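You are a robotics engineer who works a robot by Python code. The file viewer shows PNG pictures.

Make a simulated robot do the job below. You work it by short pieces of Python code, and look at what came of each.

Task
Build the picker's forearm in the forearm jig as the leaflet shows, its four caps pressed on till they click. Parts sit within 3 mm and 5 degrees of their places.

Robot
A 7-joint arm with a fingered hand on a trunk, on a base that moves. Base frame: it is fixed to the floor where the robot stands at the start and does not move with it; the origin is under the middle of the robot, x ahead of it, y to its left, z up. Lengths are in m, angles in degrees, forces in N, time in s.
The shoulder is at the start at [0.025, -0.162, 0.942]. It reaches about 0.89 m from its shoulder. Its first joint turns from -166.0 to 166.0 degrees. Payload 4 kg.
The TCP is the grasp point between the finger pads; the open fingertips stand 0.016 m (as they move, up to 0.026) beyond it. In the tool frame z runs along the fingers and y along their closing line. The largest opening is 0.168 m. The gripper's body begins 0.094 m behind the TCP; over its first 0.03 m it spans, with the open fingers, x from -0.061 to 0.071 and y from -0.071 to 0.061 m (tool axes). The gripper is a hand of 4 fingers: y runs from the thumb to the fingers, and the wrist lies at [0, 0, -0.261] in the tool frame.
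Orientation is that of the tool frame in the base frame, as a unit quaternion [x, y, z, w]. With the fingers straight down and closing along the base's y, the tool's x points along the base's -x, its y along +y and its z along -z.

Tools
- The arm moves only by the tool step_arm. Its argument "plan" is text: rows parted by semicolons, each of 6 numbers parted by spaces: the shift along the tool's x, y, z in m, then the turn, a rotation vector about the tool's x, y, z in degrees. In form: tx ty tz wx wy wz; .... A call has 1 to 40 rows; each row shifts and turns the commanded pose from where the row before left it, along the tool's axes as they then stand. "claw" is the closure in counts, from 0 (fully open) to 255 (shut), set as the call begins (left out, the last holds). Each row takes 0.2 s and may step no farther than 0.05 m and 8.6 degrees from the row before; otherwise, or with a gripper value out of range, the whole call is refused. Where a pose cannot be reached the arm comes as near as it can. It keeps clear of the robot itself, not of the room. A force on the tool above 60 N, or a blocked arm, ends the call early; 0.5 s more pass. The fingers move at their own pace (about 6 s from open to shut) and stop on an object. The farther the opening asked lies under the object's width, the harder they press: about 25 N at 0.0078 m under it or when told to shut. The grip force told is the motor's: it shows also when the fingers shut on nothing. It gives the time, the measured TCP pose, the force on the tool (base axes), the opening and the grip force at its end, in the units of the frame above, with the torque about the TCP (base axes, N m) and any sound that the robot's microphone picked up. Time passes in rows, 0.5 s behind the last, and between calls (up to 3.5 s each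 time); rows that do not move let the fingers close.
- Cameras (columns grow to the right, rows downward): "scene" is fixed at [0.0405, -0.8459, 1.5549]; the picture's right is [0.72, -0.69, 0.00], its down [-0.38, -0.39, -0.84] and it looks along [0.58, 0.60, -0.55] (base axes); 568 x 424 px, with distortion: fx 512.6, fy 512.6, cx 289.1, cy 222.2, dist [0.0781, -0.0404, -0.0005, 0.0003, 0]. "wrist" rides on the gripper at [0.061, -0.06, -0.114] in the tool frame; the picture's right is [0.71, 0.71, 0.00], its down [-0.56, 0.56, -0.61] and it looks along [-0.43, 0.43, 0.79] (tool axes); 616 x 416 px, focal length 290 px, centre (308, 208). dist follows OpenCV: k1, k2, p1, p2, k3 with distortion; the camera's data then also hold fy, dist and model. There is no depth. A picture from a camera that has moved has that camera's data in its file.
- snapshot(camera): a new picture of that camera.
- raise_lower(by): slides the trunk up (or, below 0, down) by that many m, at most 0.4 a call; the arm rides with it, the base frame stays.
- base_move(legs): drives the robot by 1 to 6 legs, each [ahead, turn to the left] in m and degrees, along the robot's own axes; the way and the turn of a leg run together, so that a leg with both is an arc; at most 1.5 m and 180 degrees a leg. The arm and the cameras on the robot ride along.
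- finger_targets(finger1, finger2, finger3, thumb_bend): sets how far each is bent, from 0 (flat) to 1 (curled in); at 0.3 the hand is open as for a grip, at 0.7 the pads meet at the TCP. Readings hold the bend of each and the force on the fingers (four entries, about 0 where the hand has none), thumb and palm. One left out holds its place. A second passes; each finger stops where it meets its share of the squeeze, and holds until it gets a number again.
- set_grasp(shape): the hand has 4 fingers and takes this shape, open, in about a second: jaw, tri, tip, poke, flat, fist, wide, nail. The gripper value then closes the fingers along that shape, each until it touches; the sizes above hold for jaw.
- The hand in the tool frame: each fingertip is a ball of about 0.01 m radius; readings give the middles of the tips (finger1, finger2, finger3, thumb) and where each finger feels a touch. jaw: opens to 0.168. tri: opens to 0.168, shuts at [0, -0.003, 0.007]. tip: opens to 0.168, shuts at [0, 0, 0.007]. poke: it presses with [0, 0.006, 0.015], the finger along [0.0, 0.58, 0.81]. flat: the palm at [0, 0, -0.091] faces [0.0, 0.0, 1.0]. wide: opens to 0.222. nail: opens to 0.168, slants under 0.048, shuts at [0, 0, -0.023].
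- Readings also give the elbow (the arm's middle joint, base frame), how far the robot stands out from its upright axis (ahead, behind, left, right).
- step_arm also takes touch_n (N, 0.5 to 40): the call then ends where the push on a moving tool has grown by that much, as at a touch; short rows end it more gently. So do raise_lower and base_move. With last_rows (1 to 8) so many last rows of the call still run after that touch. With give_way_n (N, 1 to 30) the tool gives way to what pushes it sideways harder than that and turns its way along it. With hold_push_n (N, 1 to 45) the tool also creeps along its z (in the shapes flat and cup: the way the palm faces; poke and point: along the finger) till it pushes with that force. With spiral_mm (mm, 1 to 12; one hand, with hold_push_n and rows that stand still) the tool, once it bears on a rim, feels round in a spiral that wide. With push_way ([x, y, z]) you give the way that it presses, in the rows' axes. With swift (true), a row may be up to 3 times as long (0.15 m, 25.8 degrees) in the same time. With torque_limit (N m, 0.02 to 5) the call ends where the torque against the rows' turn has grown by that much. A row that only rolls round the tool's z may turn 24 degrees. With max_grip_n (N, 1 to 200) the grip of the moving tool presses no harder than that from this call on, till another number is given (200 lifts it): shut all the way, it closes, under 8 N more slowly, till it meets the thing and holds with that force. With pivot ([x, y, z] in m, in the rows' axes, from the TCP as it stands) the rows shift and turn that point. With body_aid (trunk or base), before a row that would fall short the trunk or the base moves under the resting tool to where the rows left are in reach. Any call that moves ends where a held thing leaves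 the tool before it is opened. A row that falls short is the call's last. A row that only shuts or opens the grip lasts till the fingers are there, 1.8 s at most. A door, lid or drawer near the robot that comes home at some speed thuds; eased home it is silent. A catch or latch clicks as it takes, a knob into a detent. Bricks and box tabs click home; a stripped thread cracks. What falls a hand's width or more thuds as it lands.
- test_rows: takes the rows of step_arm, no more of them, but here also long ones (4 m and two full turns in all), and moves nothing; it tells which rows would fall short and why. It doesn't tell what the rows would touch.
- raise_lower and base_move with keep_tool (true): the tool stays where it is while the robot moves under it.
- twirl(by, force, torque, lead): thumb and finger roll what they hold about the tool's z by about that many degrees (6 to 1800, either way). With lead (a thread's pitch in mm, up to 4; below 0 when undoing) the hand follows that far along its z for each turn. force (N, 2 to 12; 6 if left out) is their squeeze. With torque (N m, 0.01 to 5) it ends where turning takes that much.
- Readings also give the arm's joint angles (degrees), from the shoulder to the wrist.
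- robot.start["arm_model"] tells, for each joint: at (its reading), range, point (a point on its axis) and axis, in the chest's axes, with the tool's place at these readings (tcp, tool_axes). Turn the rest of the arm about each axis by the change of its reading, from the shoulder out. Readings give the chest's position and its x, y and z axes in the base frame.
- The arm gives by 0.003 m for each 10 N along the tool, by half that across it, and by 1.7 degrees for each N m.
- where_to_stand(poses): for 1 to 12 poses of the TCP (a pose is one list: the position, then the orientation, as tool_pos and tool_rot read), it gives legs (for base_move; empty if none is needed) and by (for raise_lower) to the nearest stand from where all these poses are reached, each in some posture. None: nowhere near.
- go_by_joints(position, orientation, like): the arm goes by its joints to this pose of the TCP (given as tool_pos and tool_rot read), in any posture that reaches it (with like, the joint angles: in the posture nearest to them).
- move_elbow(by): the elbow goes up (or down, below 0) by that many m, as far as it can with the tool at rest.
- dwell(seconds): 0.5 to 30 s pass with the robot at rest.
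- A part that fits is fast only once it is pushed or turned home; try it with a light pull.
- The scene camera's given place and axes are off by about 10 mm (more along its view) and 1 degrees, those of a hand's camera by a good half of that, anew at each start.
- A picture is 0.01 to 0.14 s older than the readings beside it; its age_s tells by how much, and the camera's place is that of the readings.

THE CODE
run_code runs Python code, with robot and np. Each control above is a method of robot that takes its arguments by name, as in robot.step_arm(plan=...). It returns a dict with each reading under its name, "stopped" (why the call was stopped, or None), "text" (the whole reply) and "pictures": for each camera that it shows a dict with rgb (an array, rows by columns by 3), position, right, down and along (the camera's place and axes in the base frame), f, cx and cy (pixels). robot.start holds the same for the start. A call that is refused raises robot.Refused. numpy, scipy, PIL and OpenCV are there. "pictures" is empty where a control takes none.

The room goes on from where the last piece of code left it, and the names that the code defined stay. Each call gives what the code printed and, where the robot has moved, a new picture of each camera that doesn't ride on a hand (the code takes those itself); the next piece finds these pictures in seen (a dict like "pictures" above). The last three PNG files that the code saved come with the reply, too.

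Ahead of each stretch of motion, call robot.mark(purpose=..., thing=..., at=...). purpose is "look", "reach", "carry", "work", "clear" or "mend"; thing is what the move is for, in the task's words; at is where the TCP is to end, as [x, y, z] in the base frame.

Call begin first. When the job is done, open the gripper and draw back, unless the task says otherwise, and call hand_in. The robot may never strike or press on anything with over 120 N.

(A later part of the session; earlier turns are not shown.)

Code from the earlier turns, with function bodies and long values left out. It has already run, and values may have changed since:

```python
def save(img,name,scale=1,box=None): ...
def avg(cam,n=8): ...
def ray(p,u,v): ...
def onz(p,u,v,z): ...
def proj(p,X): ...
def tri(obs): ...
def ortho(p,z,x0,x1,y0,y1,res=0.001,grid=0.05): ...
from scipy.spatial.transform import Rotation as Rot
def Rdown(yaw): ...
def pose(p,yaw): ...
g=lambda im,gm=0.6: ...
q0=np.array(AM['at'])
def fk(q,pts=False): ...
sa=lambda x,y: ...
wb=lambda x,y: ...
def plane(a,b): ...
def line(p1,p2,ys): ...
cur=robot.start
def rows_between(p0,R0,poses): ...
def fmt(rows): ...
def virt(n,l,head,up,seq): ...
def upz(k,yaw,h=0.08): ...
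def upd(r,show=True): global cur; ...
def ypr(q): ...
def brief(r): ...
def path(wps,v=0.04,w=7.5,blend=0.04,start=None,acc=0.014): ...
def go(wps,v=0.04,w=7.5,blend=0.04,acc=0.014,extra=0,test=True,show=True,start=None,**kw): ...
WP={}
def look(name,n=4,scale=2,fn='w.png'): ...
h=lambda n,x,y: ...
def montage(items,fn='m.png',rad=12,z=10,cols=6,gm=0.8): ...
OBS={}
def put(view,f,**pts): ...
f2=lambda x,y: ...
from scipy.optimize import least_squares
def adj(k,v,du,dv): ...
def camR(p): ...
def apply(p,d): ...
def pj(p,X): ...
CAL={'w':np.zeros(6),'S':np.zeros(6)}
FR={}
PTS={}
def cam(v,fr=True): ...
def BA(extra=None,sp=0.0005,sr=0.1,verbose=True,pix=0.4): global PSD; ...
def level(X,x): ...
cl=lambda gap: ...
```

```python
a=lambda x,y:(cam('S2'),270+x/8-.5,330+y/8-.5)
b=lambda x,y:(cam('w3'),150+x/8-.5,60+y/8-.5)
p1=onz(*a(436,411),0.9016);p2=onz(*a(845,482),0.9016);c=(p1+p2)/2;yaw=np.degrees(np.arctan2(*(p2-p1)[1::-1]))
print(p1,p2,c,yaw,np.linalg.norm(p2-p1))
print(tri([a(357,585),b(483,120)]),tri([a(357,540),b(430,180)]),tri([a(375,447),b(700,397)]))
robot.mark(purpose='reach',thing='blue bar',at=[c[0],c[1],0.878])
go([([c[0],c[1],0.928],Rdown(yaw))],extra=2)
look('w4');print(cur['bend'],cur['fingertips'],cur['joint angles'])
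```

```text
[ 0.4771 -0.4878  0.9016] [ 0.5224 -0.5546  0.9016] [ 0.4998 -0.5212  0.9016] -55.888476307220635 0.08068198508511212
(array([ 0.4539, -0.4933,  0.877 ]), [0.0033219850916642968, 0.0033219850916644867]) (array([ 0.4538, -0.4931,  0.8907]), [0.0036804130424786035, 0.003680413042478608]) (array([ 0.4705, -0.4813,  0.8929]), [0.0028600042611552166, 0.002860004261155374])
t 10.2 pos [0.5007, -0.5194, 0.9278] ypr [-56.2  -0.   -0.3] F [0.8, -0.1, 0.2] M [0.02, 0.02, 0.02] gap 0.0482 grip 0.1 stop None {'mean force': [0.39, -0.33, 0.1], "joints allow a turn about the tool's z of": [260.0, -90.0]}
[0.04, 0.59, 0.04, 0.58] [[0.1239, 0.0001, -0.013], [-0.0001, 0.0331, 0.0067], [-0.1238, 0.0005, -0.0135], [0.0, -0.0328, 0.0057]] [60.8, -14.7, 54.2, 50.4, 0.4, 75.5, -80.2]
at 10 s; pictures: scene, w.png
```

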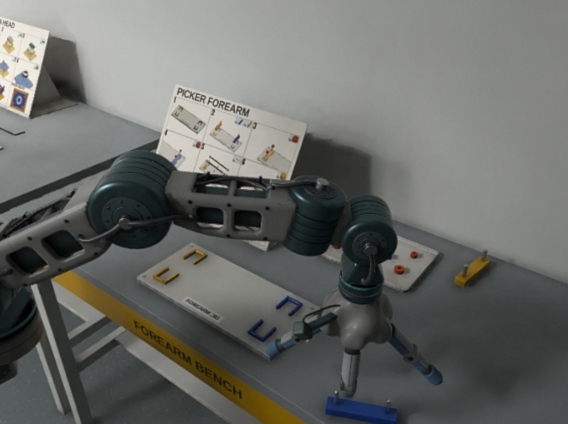

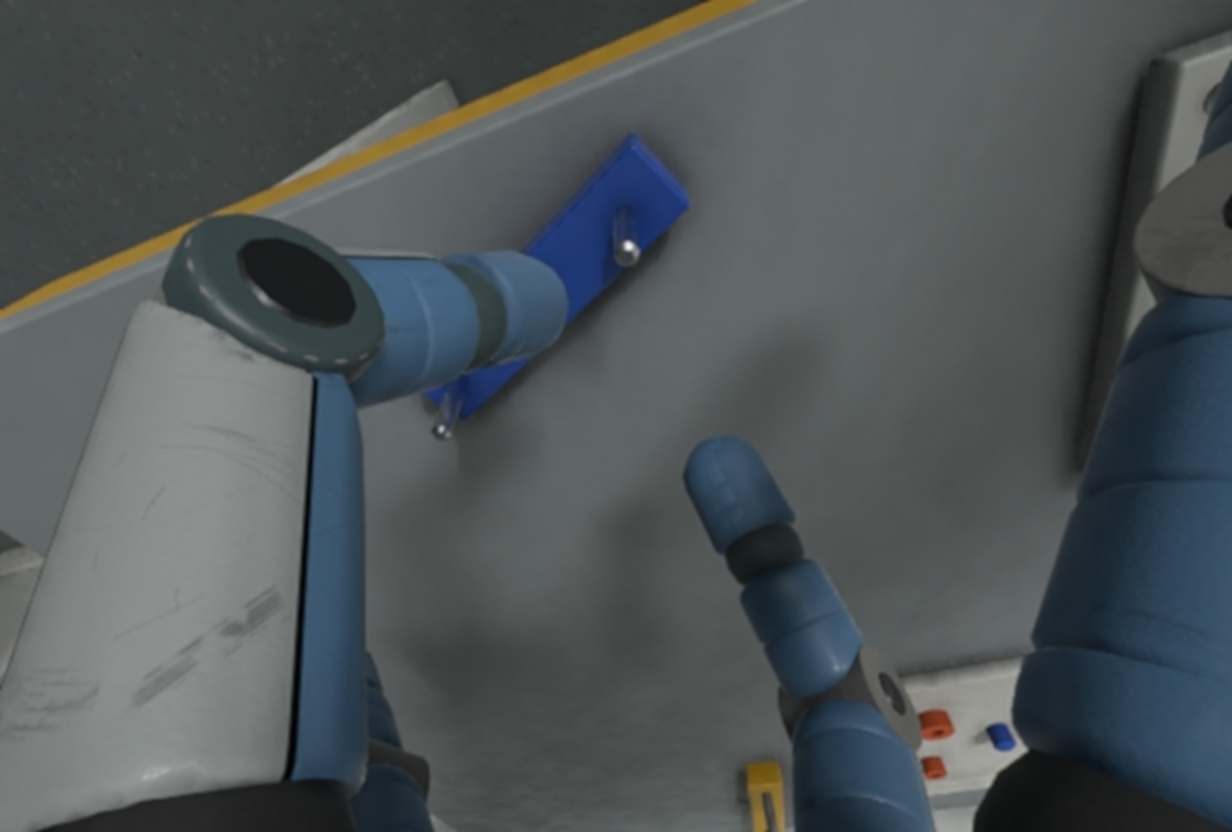

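```python
WP['S3']=avg('scene',8);look('w4b')
print(np.abs(WP['w4b']['rgb'].astype(int)-WP['w4']['rgb']).max(), np.abs(WP['S3']['rgb'].astype(int)-seen['scene']['rgb']).max())
save(g(WP['S3']['rgb']),'a.png',8,(270,330,420,424))
save(g(WP['w4b']['rgb']),'b.png',6,(190,55,370,235))
```

```text
5 4
at 10 s; pictures: w.png, a.png, b.png
```

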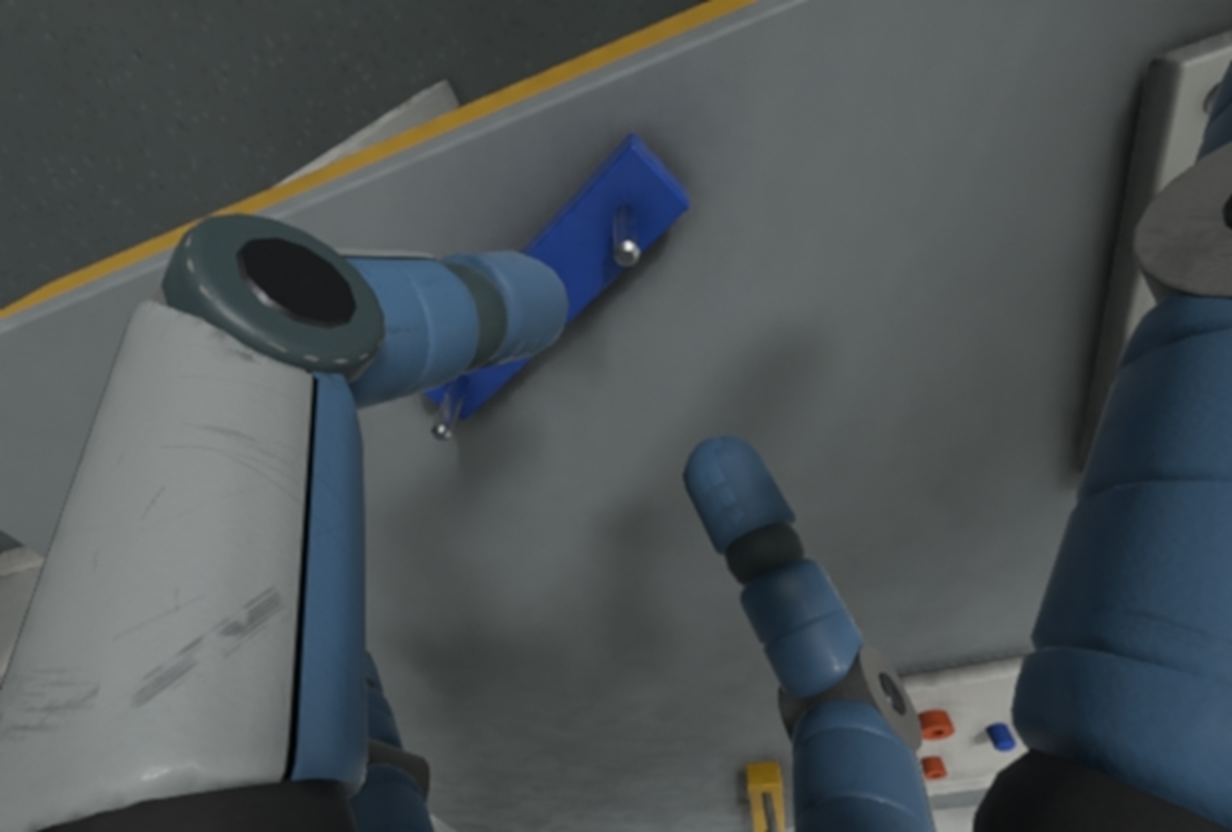

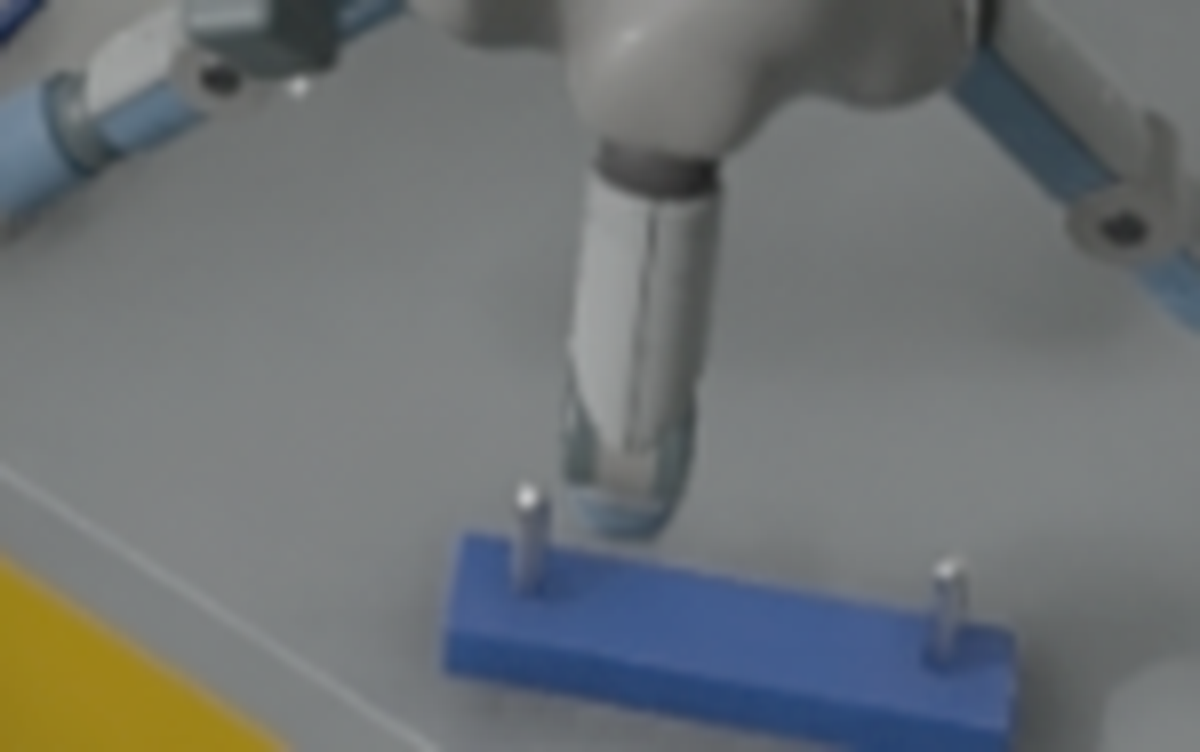

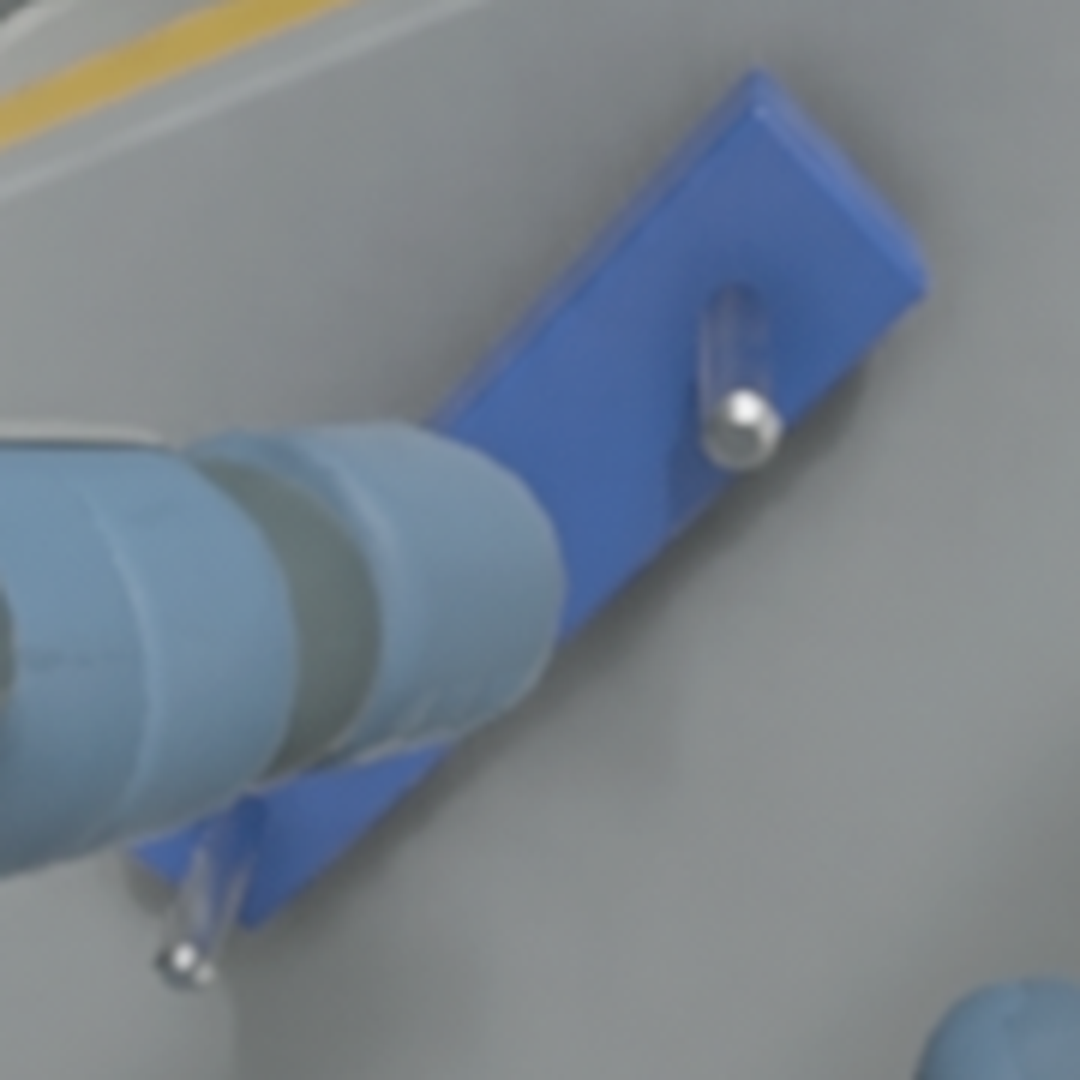

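```python
put('S',lambda x,y:(270+x/8-.5,330+y/8-.5),bq1=(529,499),bq2=(949,573),bc1=(443,674),bc2=(444,628),bc3=(463,533),bc4=(1017,629))
put('w4',lambda x,y:(190+x/6-.5,55+y/6-.5),bq1=(742,433),bq2=(186,964),bc1=(758,62),bc2=(761,106),bc3=(935,287),bc4=(252,935))
put('w4',f2,b2=(1001,737))
BA(level)
for k in PTS: print(k,PTS[k],PSD[k]*1e3)
p1,p2=PTS['bq1'],PTS['bq2'];c=(p1+p2)/2;yaw=np.degrees(np.arctan2(*(p2-p1)[1::-1]));print(c,yaw,np.linalg.norm(p2-p1))
print(robot.test_rows(plan=fmt(path([([c[0],c[1],0.875],Rdown(yaw))])))['text'])
```

```text
S rms 0.21 {} 
w0 rms 0.25 {} [ 0.03  0.12 -0.13 -0.03  0.01  0.03]
w1 rms 0.19 {} [-0.19  0.09 -0.1  -0.02 -0.02 -0.07]
w2 rms 0.23 {} [ 0.31 -0.3   0.22  0.12 -0.01  0.1 ]
w3 rms 0.17 {} [-0.27  0.13  0.11 -0.03 -0.01 -0.03]
w4 rms 0.09 {} [ 0.09 -0.02 -0.06 -0.03  0.03 -0.02]
wrist [-1.9151  2.5286  4.8476] [-0.019   0.0041  0.1199] sd [1.628  3.3643 4.2376] [0.1372 0.1469 0.1591]
scene [ -5.9402 -16.4757   4.7784] [-0.1049  0.9982 -0.2628]
sYn [ 0.4286 -0.0242  0.8694] [1.7592 1.5103 5.3257]
sYf [ 0.5634 -0.0037  0.8694] [2.0958 1.6165 5.3276]
sBn [ 0.4787 -0.3562  0.8694] [1.3885 1.2682 5.3202]
sBf [ 0.6129 -0.3365  0.8694] [1.6038 1.4169 5.3274]
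cYn [ 0.4159 -0.0139  0.8676] [1.755  1.5307 5.3311]
cYf [0.5749 0.011  0.8677] [2.1834 1.652  5.3332]
cBn [ 0.4687 -0.369   0.8677] [1.3694 1.2887 5.3266]
cBf [ 0.6273 -0.3457  0.8677] [1.6303 1.4324 5.3328]
bp1 [ 0.4876 -0.416   0.9014] [1.4624 1.371  5.3305]
bp2 [ 0.5312 -0.4835  0.9014] [1.5122 1.4251 5.3299]
L1 [ 0.8137 -0.2264  0.866 ] [2.5325 1.836  5.5177]
L2 [ 0.841  -0.3811  0.866 ] [2.4781 1.8187 5.5163]
s1 [ 0.905  -0.2076  0.8663] [2.9569 1.9831 5.5786]
s2 [ 0.9096 -0.3731  0.8662] [2.809  1.94   5.5759]
b1 [ 0.8901 -0.2885  0.8671] [2.637  1.8705 5.5115]
b2 [ 0.8652 -0.3363  0.867 ] [2.4436 1.8146 5.5095]
y1 [ 0.834  -0.2778  0.867 ] [2.5283 1.8109 5.5066]
yp1 [ 0.9122 -0.492   0.902 ] [2.7316 2.0409 5.5514]
yp2 [ 0.992  -0.4928  0.9021] [3.1139 2.2335 5.557 ]
bq1 [ 0.4765 -0.5146  0.9007] [1.7399 1.4118 5.6134]
bq2 [ 0.5208 -0.581   0.9008] [1.7141 1.4533 5.3903]
bc1 [ 0.4581 -0.509   0.8582] [1.5487 1.3845 5.598 ]
bc2 [ 0.4587 -0.5091  0.8722] [1.5582 1.3924 5.5809]
bc3 [ 0.4782 -0.4958  0.8708] [1.7452 1.4293 5.7206]
bc4 [ 0.5394 -0.5872  0.8718] [1.7733 1.4731 5.4522]
[ 0.4987 -0.5478  0.9007] -56.253572921380425 0.0798511326490689
every row is in reach
fingertips at the last pose, as now bent (base frame): [[0.43, -0.445, 0.889], [0.527, -0.53, 0.868], [0.568, -0.651, 0.888], [0.472, -0.567, 0.869]]
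at 10 s; pictures: scene
```

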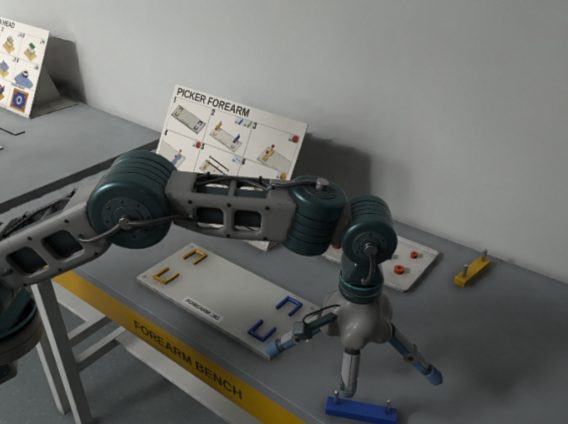

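```python
robot.mark(purpose='reach',thing='blue bar',at=[c[0],c[1],0.876])
go([([c[0],c[1],0.918],Rdown(yaw)),([c[0],c[1],0.887],Rdown(yaw))],blend=0.012,v=0.025,acc=0.01)
look('w5',fn='a.png')
print(pj(cam('w5'),PTS['bq1']),pj(cam('w5'),PTS['bq2']))
go([([c[0],c[1],0.862],Rdown(yaw))],v=0.002,touch_n=2)
print(cur['text'])
look('w6')
```

```text
t 11.6 pos [0.4994, -0.5498, 0.8884] ypr [-56.2   0.1  -0.1] F [0.5, 0.6, 0.0] M [0.02, 0.01, 0.0] gap 0.0482 grip 0.1 stop None {"joints allow a turn about the tool's z of": [290.0, -120.0]}
[389.9212 155.4233] [256.0713 258.5677]
t 14.6 pos [0.499, -0.5496, 0.8667] ypr [-56.2   0.2   0. ] F [-0.2, -0.2, 1.0] M [0.01, -0.04, -0.03] gap 0.0484 grip 0.1 stop stopped in row 12: the force on the tool changed by as much as was asked; the commanded pose now lies on the row's line, as far along as the tool got {'touch': [None, [-0.0019, 0.0353, 0.0179], None, None], "joints allow a turn about the tool's z of": [260.0, -90.0], 'stopped in row 12': "the force on the tool changed by as much as was asked; the commanded pose now lies on the row's line, as far along as the tool got"}
t: 14.6
tool_pos: [0.499, -0.5496, 0.8667]
tool_rot: [0.471, 0.882, 0.001, -0.001]
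ft_force: [-0.2, -0.2, 1.0]
moment: [0.01, -0.04, -0.03]
finger_gap: 0.0484
grip_force: 0.1
shape: tip
bend: [0.04, 0.59, 0.04, 0.58]
finger forces: [0.0, 0.8, 0.0, 0.0, 0.1, 0.0]
fingertips: [[0.1239, 0.0001, -0.013], [-0.0001, 0.0331, 0.0067], [-0.1238, 0.0005, -0.0135], [0.0, -0.0328, 0.0057]]
touch: [-, [-0.0019, 0.0353, 0.0179], -, -]
joint angles: [58.7, -9.7, 65.9, 40.8, 0.0, 73.5, -82.8]
elbow: [0.3157, -0.334, 1.1728]
joints allow a turn about the tool's z of: [260.0, -90.0]
trunk travel left (down, up): [-0.586, 0.004]
robot x, y, heading: [0.0004, 0.0002, 0.3]
stands out: [0.583, 0.255, 0.267, 0.668]
chest position: [-0.0001, 0.0009, 1.1018]
chest axes: [[1.0, 0.0, 0.0], [0.0, 1.0, 0.0001], [0.0, -0.0001, 1.0]]
stopped in row 12: the force on the tool changed by as much as was asked; the commanded pose now lies on the row's line, as far along as the tool got
at 15 s; pictures: scene, a.png, w.png
```

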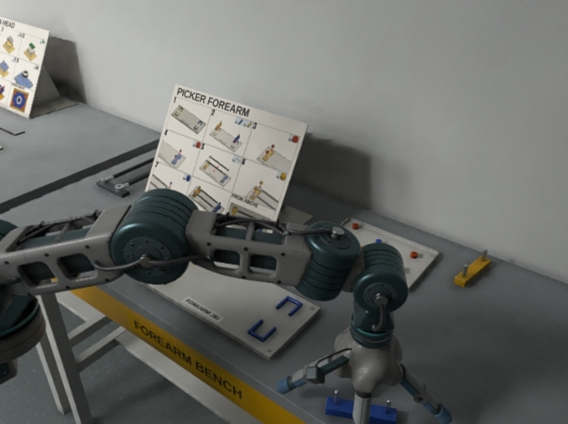

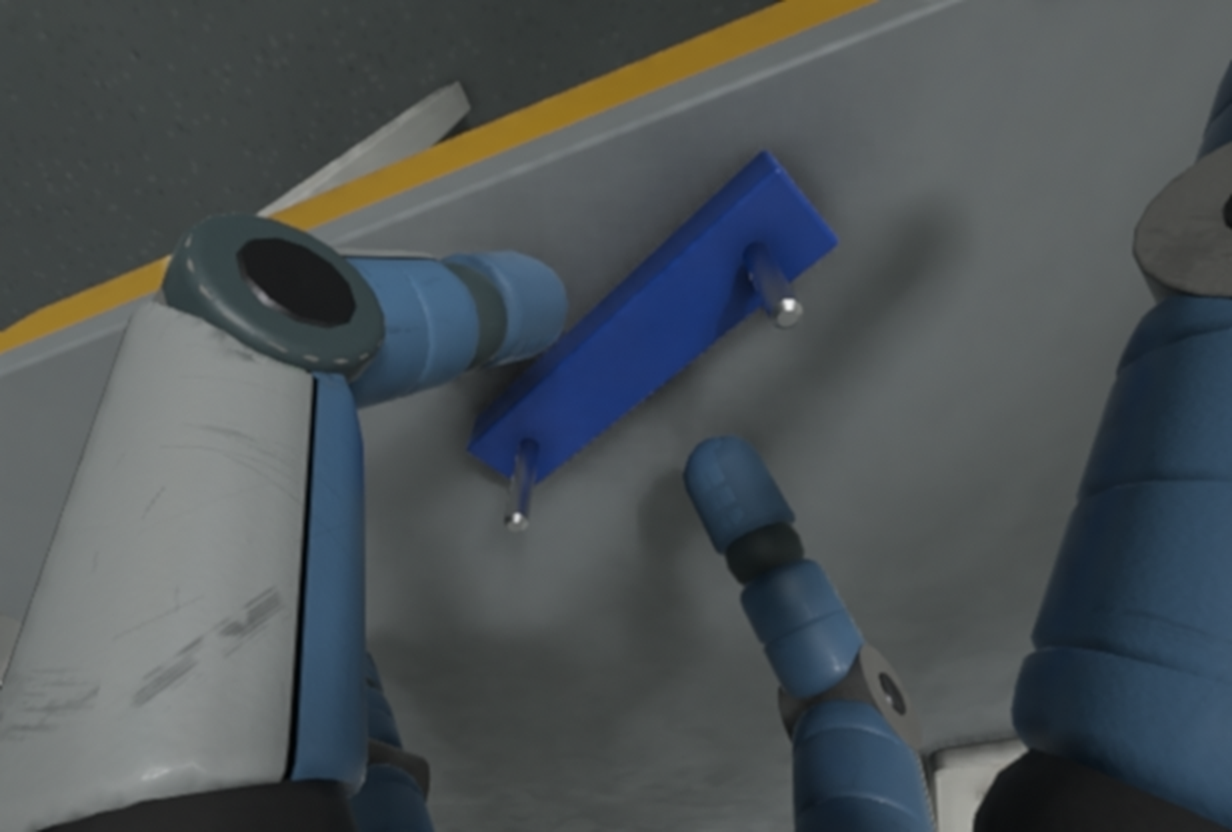

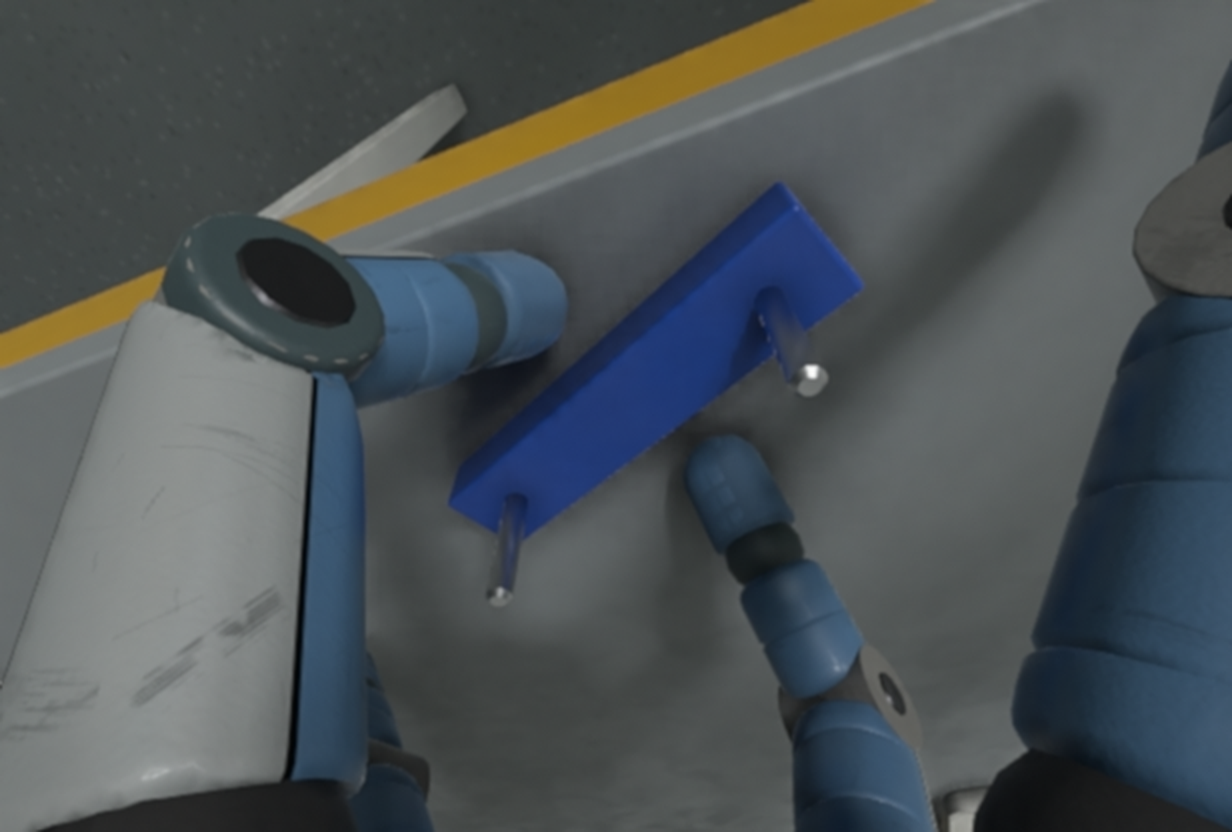

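```python
put('w5',f2,bq1=(786,312),bq2=(516,520),bc1=(764,148),bc3=(840,242),bc5=(466,449))
put('w6',f2,bq1=(810,380),bq2=(498,595),bc1=(780,180),bc2=(796,204),bc3=(865,287),bc5=(447,504))
montage([(k,v,*OBS[(k,v)]) for k,v in OBS if v in('w5','w6')],'c.png',rad=12,z=8)
ZB=0.850
def ex1(X,x):
    r=level(X,x);r.append((X['bc1'][2]-ZB)/.0005)
    for grp in(['bc2','bc3','bc4','bc5'],['bq1','bq2','bp1','bp2']):
        z=np.array([X[k][2] for k in grp]);r+=list((z-z.mean())/.0002)
    return r
BA(ex1)
for k in PTS: print(k,PTS[k],PSD[k]*1e3)
Z=lambda n:fmt([[0]*6]*n)
upd(robot.step_arm(plan=fmt([[0,0,-0.001,0,0,0]]+[[0]*6]*6),claw=255,max_grip_n=15))
print(cur['text']);look('w7')
```

```text
S rms 0.21 {} 
w0 rms 0.26 {} [ 0.02  0.11 -0.14 -0.02  0.    0.03]
w1 rms 0.19 {} [-0.22  0.08 -0.08 -0.02 -0.02 -0.07]
w2 rms 0.23 {} [ 0.33 -0.25  0.23  0.11 -0.    0.09]
w3 rms 0.17 {} [-0.11  0.19  0.03 -0.04  0.01 -0.01]
w4 rms 0.17 {} [ 0.36  0.15 -0.08 -0.06  0.04 -0.02]
w5 rms 0.15 {} [-0.24  0.17  0.27 -0.   -0.04  0.05]
w6 rms 0.16 {} [-0.13 -0.55 -0.14  0.04  0.02 -0.06]
wrist [-2.0063 -2.786  11.5555] [-0.0442  0.0145  0.0791] sd [1.5269 1.4171 1.3153] [0.1296 0.1299 0.1487]
scene [ -6.0065 -10.0128   9.9562] [-0.13    0.983  -0.3116]
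sYn [ 0.4282 -0.0245  0.8613] [1.7042 1.4701 1.4276]
sYf [ 0.563  -0.0039  0.8613] [2.0225 1.5765 1.4288]
sBn [ 0.4787 -0.3562  0.8612] [1.3644 1.2577 1.4074]
sBf [ 0.6128 -0.3364  0.8613] [1.5577 1.3947 1.4208]
cYn [ 0.4156 -0.0142  0.8594] [1.7004 1.4899 1.4427]
cYf [0.5745 0.0108 0.8595] [2.1062 1.6093 1.4431]
cBn [ 0.4687 -0.369   0.8595] [1.3482 1.2788 1.424 ]
cBf [ 0.6272 -0.3455  0.8596] [1.5823 1.4079 1.4346]
bp1 [ 0.4876 -0.4158  0.8933] [1.4218 1.3556 1.2285]
bp2 [ 0.5312 -0.4833  0.8933] [1.4593 1.3984 1.2283]
L1 [ 0.8132 -0.2262  0.858 ] [2.3905 1.7877 1.7451]
L2 [ 0.8407 -0.3808  0.8579] [2.3309 1.7469 1.7383]
s1 [ 0.9044 -0.2074  0.8583] [2.7811 1.9198 1.8641]
s2 [ 0.9092 -0.3727  0.8583] [2.6357 1.8527 1.8553]
b1 [ 0.8896 -0.2883  0.8591] [2.4769 1.7993 1.7529]
b2 [ 0.8648 -0.336   0.8591] [2.2862 1.7571 1.7525]
y1 [ 0.8336 -0.2775  0.8589] [2.3934 1.7573 1.7664]
yp1 [ 0.9119 -0.4915  0.8941] [2.5476 1.9224 1.7899]
yp2 [ 0.9916 -0.4923  0.8942] [2.9141 2.0984 1.8033]
bq1 [ 0.4762 -0.5143  0.8933] [1.41   1.3521 1.211 ]
bq2 [ 0.5206 -0.5805  0.8932] [1.4901 1.3963 1.2213]
bc1 [ 0.4584 -0.5089  0.8501] [1.4095 1.3229 0.5002]
bc2 [ 0.459  -0.509   0.8635] [1.3992 1.3297 1.1553]
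bc3 [ 0.478  -0.4957  0.8635] [1.435  1.3415 1.155 ]
bc4 [ 0.5397 -0.5869  0.8635] [1.5594 1.4063 1.1612]
bc5 [ 0.5196 -0.5993  0.8635] [1.584  1.4249 1.1682]
t 17.3 pos [0.4995, -0.5479, 0.8695] ypr [-56.2   0.1  -0.1] F [0.4, 0.8, -0.2] M [0.01, 0.0, -0.01] gap 0.0217 grip 14.8 stop None {'mean force': [-0.03, -0.02, -0.03], 'touch': [None, [-0.0001, 0.0107, 0.006], None, [0.0013, -0.0128, 0.0061]], "joints allow a turn about the tool's z of": [260.0, -90.0]}
t: 17.3
tool_pos: [0.4995, -0.5479, 0.8695]
tool_rot: [0.471, 0.882, 0.0, -0.001]
ft_force: [0.4, 0.8, -0.2]
mean force: [-0.03, -0.02, -0.03]
moment: [0.01, 0.0, -0.01]
finger_gap: 0.0217
grip_force: 14.8
shape: tip
bend: [0.26, 0.66, 0.26, 0.64]
finger forces: [0.1, 13.4, 0.0, 0.0, 13.5, 0.0]
fingertips: [[0.0976, -0.0001, 0.0047], [0.0001, 0.0177, 0.0066], [-0.0983, 0.0, 0.0052], [-0.0006, -0.0197, 0.0057]]
touch: [-, [-0.0001, 0.0107, 0.006], -, [0.0013, -0.0128, 0.0061]]
joint angles: [58.7, -9.7, 65.8, 40.7, 0.2, 73.6, -83.0]
elbow: [0.3117, -0.3344, 1.1758]
joints allow a turn about the tool's z of: [260.0, -90.0]
trunk travel left (down, up): [-0.586, 0.004]
robot x, y, heading: [0.0004, 0.0002, 0.3]
stands out: [0.568, 0.255, 0.267, 0.645]
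chest position: [0.0, 0.0007, 1.1018]
chest axes: [[1.0, 0.0, -0.0001], [0.0, 1.0, 0.0002], [0.0001, -0.0002, 1.0]]
at 17 s; pictures: scene, c.png, w.png
```

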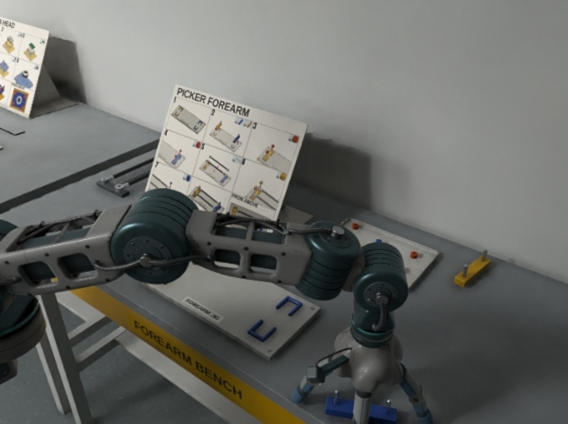

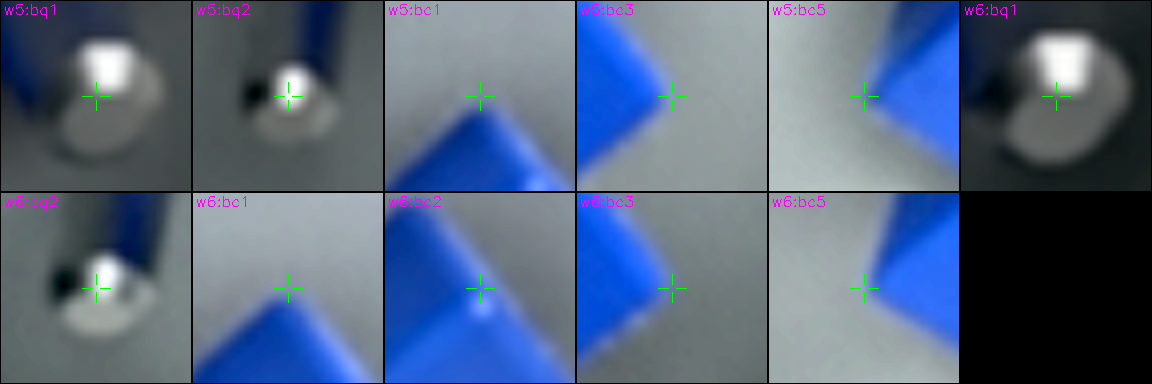

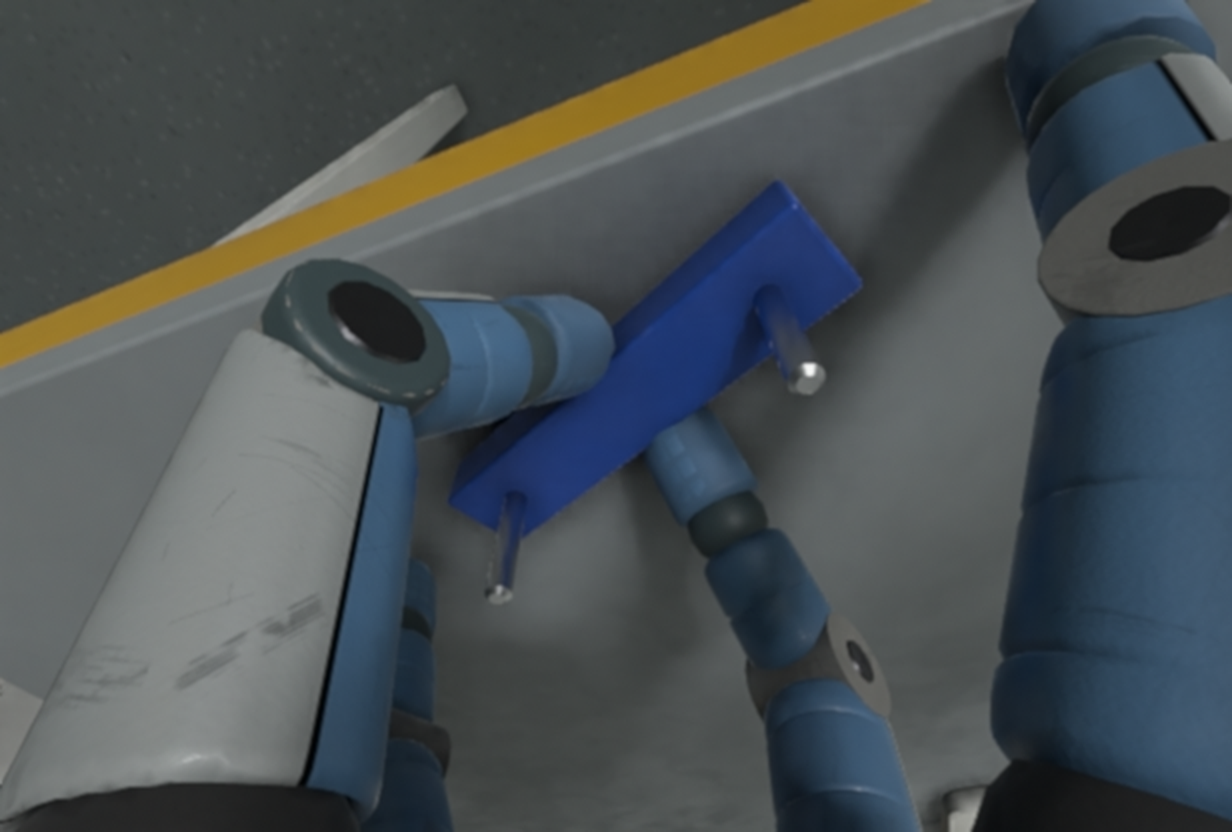

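```python
ks=[k for k in WP if 'tp' in WP[k]]
RC=Rot.concatenate([Rot.from_quat(WP[k]['tq']).inv()*Rot.from_matrix(camR(WP[k])) for k in ks]).mean()
PC=np.mean([Rot.from_quat(WP[k]['tq']).inv().apply(WP[k]['position']-WP[k]['tp']) for k in ks],0)
print(PC,RC.as_matrix())
def toolof(p):
    R=Rot.from_matrix(camR(p))*RC.inv();return p['position']-R.apply(PC),R
for k in ks:
    p=WP[k];t,R=toolof(p)
    f=fk(np.array(p['q'])) if 'q' in p else fk(q0)
    print(k,t,p['tp'],(t-p['tp'])*1e3,np.round(ypr(R.as_quat()),2),np.round(ypr(p['tq']),2),'fk',f[0]+[0,0,1.1018])
save(g(ortho(cam('w3'),0.8595,0.47,0.62,-0.38,-0.25,0.00015,0.01)),'a.png')
save(g(ortho(cam('w2'),0.8595,0.47,0.62,-0.38,-0.25,0.00015,0.01)),'b.png')
save(g(WP['w3']['rgb'],.5),'c.png',5,(470,15,610,235))
```

```text
[ 0.061  -0.0606 -0.1129] [[ 0.7068 -0.5586 -0.434 ]
 [ 0.7074  0.5572  0.4349]
 [-0.0012 -0.6144  0.789 ]]
w0 [ 0.1989 -0.3222  1.0573] [ 0.1992 -0.3222  1.0562] [-0.3436  0.0189  1.0973] [ 0.08 -0.09 -0.01] [0.   0.   0.11] fk [ 0.1985 -0.3218  1.1378]
w1 [ 0.2909 -0.1158  1.064 ] [ 0.292  -0.1167  1.0643] [-1.0746  0.9091 -0.2875] [-61.23  -0.4   -0.22] [-61.34  -0.31  -0.08] fk [ 0.2916 -0.116   1.0643]
w2 [ 0.4187 -0.3301  0.9986] [ 0.4181 -0.3301  0.9979] [ 0.5925 -0.0198  0.6891] [-57.73   0.41   0.11] [-57.74   0.41   0.03] fk [ 0.4194 -0.3296  0.9981]
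w3 [ 0.5087 -0.45    0.9355] [ 0.5085 -0.451   0.9362] [ 0.1964  0.992  -0.7077] [-57.31  -0.15   0.21] [-57.23  -0.25   0.27] fk [ 0.5089 -0.4502  0.9358]
w4 [ 0.5004 -0.5207  0.9278] [ 0.5007 -0.5194  0.9278] [-0.2542 -1.3195 -0.0158] [-56.29  -0.04  -0.06] [-56.21  -0.01  -0.26] fk [ 0.5006 -0.5198  0.928 ]
w4b [ 0.5004 -0.5207  0.9278] [ 0.5007 -0.5194  0.9278] [-0.2542 -1.3195 -0.0158] [-56.29  -0.04  -0.06] [-56.21  -0.01  -0.26] fk [ 0.5006 -0.5198  0.928 ]
w5 [ 0.4998 -0.5491  0.8879] [ 0.4994 -0.5498  0.8884] [ 0.3898  0.7378 -0.4895] [-56.11   0.17  -0.1 ] [-56.21   0.1   -0.05] fk [ 0.4996 -0.5499  0.8886]
w6 [ 0.4998 -0.5483  0.8672] [ 0.499  -0.5496  0.8667] [0.789  1.325  0.5414] [-56.25   0.16  -0.09] [-56.21   0.16   0.05] fk [ 0.4992 -0.5477  0.8676]
w7 [ 0.4994 -0.5494  0.8687] [ 0.4995 -0.5479  0.8695] [-0.1125 -1.5298 -0.807 ] [-56.21   0.17  -0.03] [-56.21   0.1   -0.05] fk [ 0.4991 -0.5484  0.869 ]
at 17 s; pictures: a.png, b.png, c.png
```

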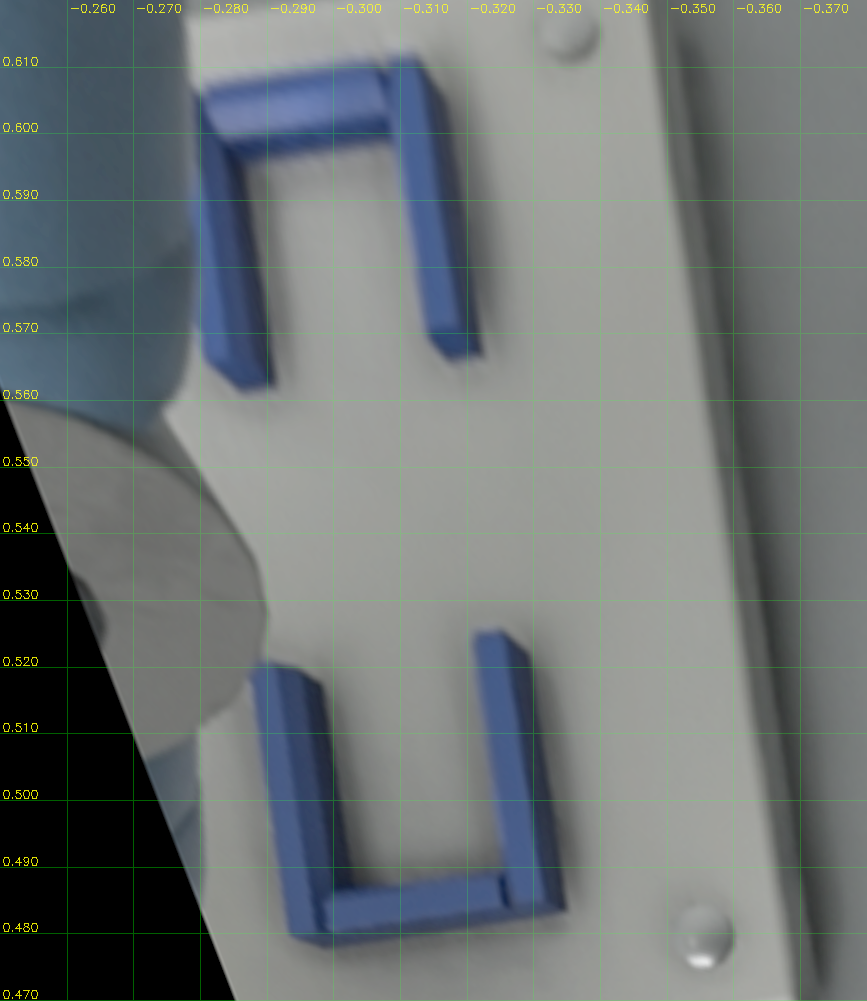

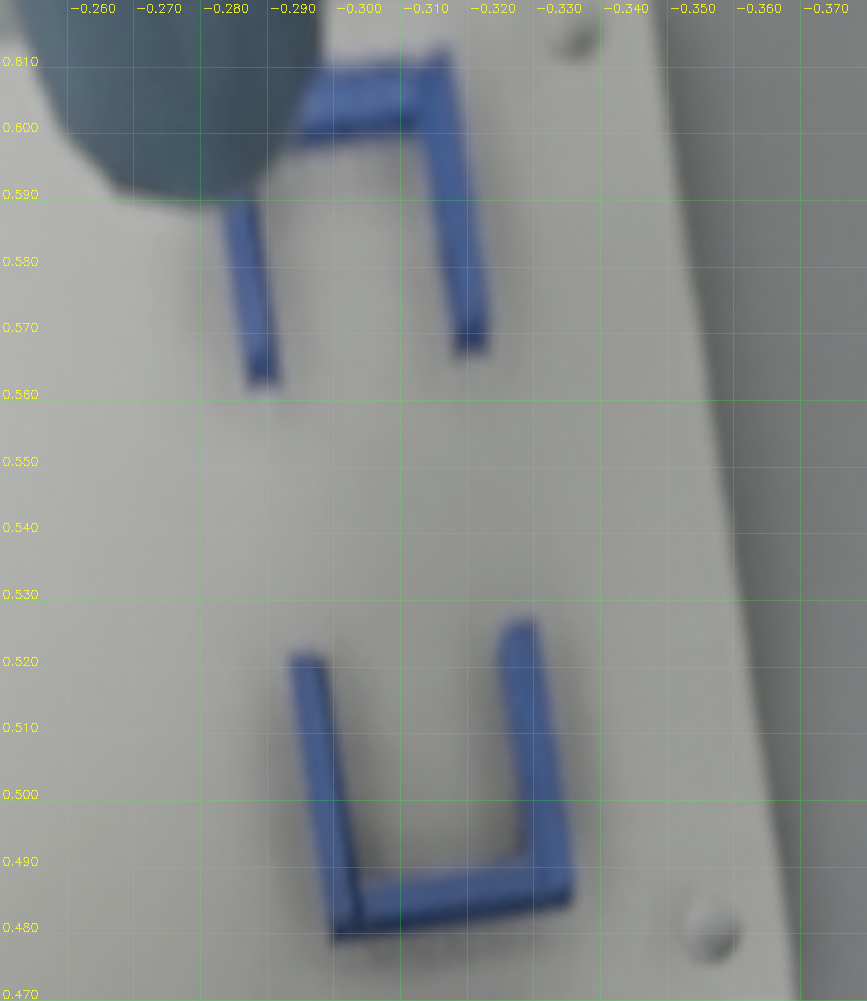

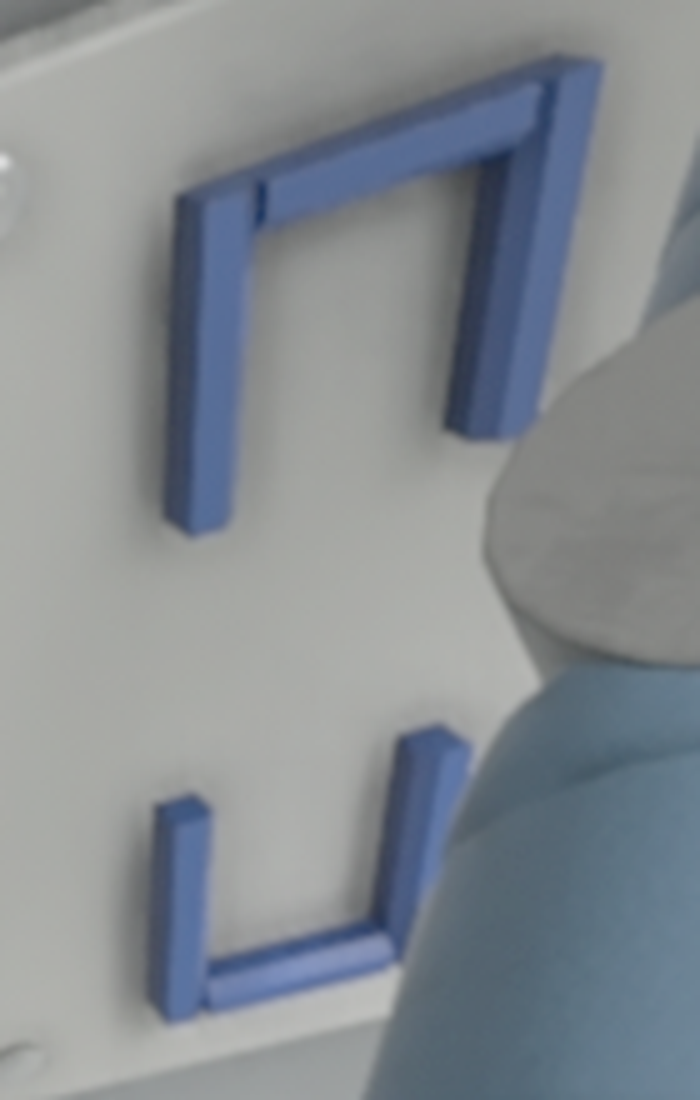

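```python
def fused(p=None):
    if p is None: p=robot.snapshot(camera='wrist')['pictures']['wrist']
    t1,R1=toolof(p);f=fk(np.array(cur['joint angles']));Rc=np.array(cur['chest axes']).T
    t3=Rc@f[0]+cur['chest position'];R3=Rot.from_matrix(Rc@f[1])
    return (t1+np.array(cur['tool_pos'])+t3)/3,Rot.concatenate([R1,Rot.from_quat(cur['tool_rot']),R3]).mean()
_go=go
def go(wps,**kw): return _go(wps,start=fused(),**kw)
def look(name,n=4,scale=2,fn='w.png'):
    p=avg('wrist',n);t,R=fused(p);p['raw']=(p['position'],camR(p))
    p['tp']=t;p['tq']=R.as_quat();p['position']=t+R.apply(PC);p['right'],p['down'],p['along']=(R*RC).as_matrix().T
    p['tips']=np.array(cur['fingertips']);p['base']=cur['robot x, y, heading'];p['q']=cur['joint angles'];WP[name]=p
    if fn: save(g(p['rgb'],.8),fn,scale)
    return p
print(fused()[0])
JB=np.array([0.5435,-0.3095,0.8595]);tg=JB-Rdown(8.4).apply([0.0015,-0.0005,0])
robot.mark(purpose='carry',thing='blue bar',at=[tg[0],tg[1],0.879])
go([([0.4993,-0.5486,0.92],Rdown(-56.2)),([tg[0],tg[1],0.92],Rdown(8.4)),([tg[0],tg[1],0.895],Rdown(8.4))],v=0.03,acc=0.01,blend=0.025)
look('w8');print(cur['joint angles'],cur['fingertips'],WP['w8']['tp'],tg)
```

```text
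[ 0.4993 -0.5483  0.869 ]
t 20.6 pos [0.5435, -0.3101, 0.8924] ypr [8.3 0.  0. ] F [-0.5, -0.3, -0.9] M [-0.02, -0.01, -0.01] gap 0.0217 grip 14.8 stop None {'touch': [None, [-0.0001, 0.0112, 0.0066], None, [0.0004, -0.0133, 0.0066]], "joints allow a turn about the tool's z of": [310.0, -50.0]}
[64.3, -43.2, 36.9, 88.4, 0.2, 54.7, -119.6] [[0.0974, 0.0002, 0.0052], [0.0001, 0.0177, 0.0066], [-0.0975, 0.0002, 0.0054], [-0.0006, -0.0197, 0.0057]] [ 0.5428 -0.3088  0.8931] [ 0.5449 -0.3088  0.8595]
at 21 s; pictures: scene, w.png
```

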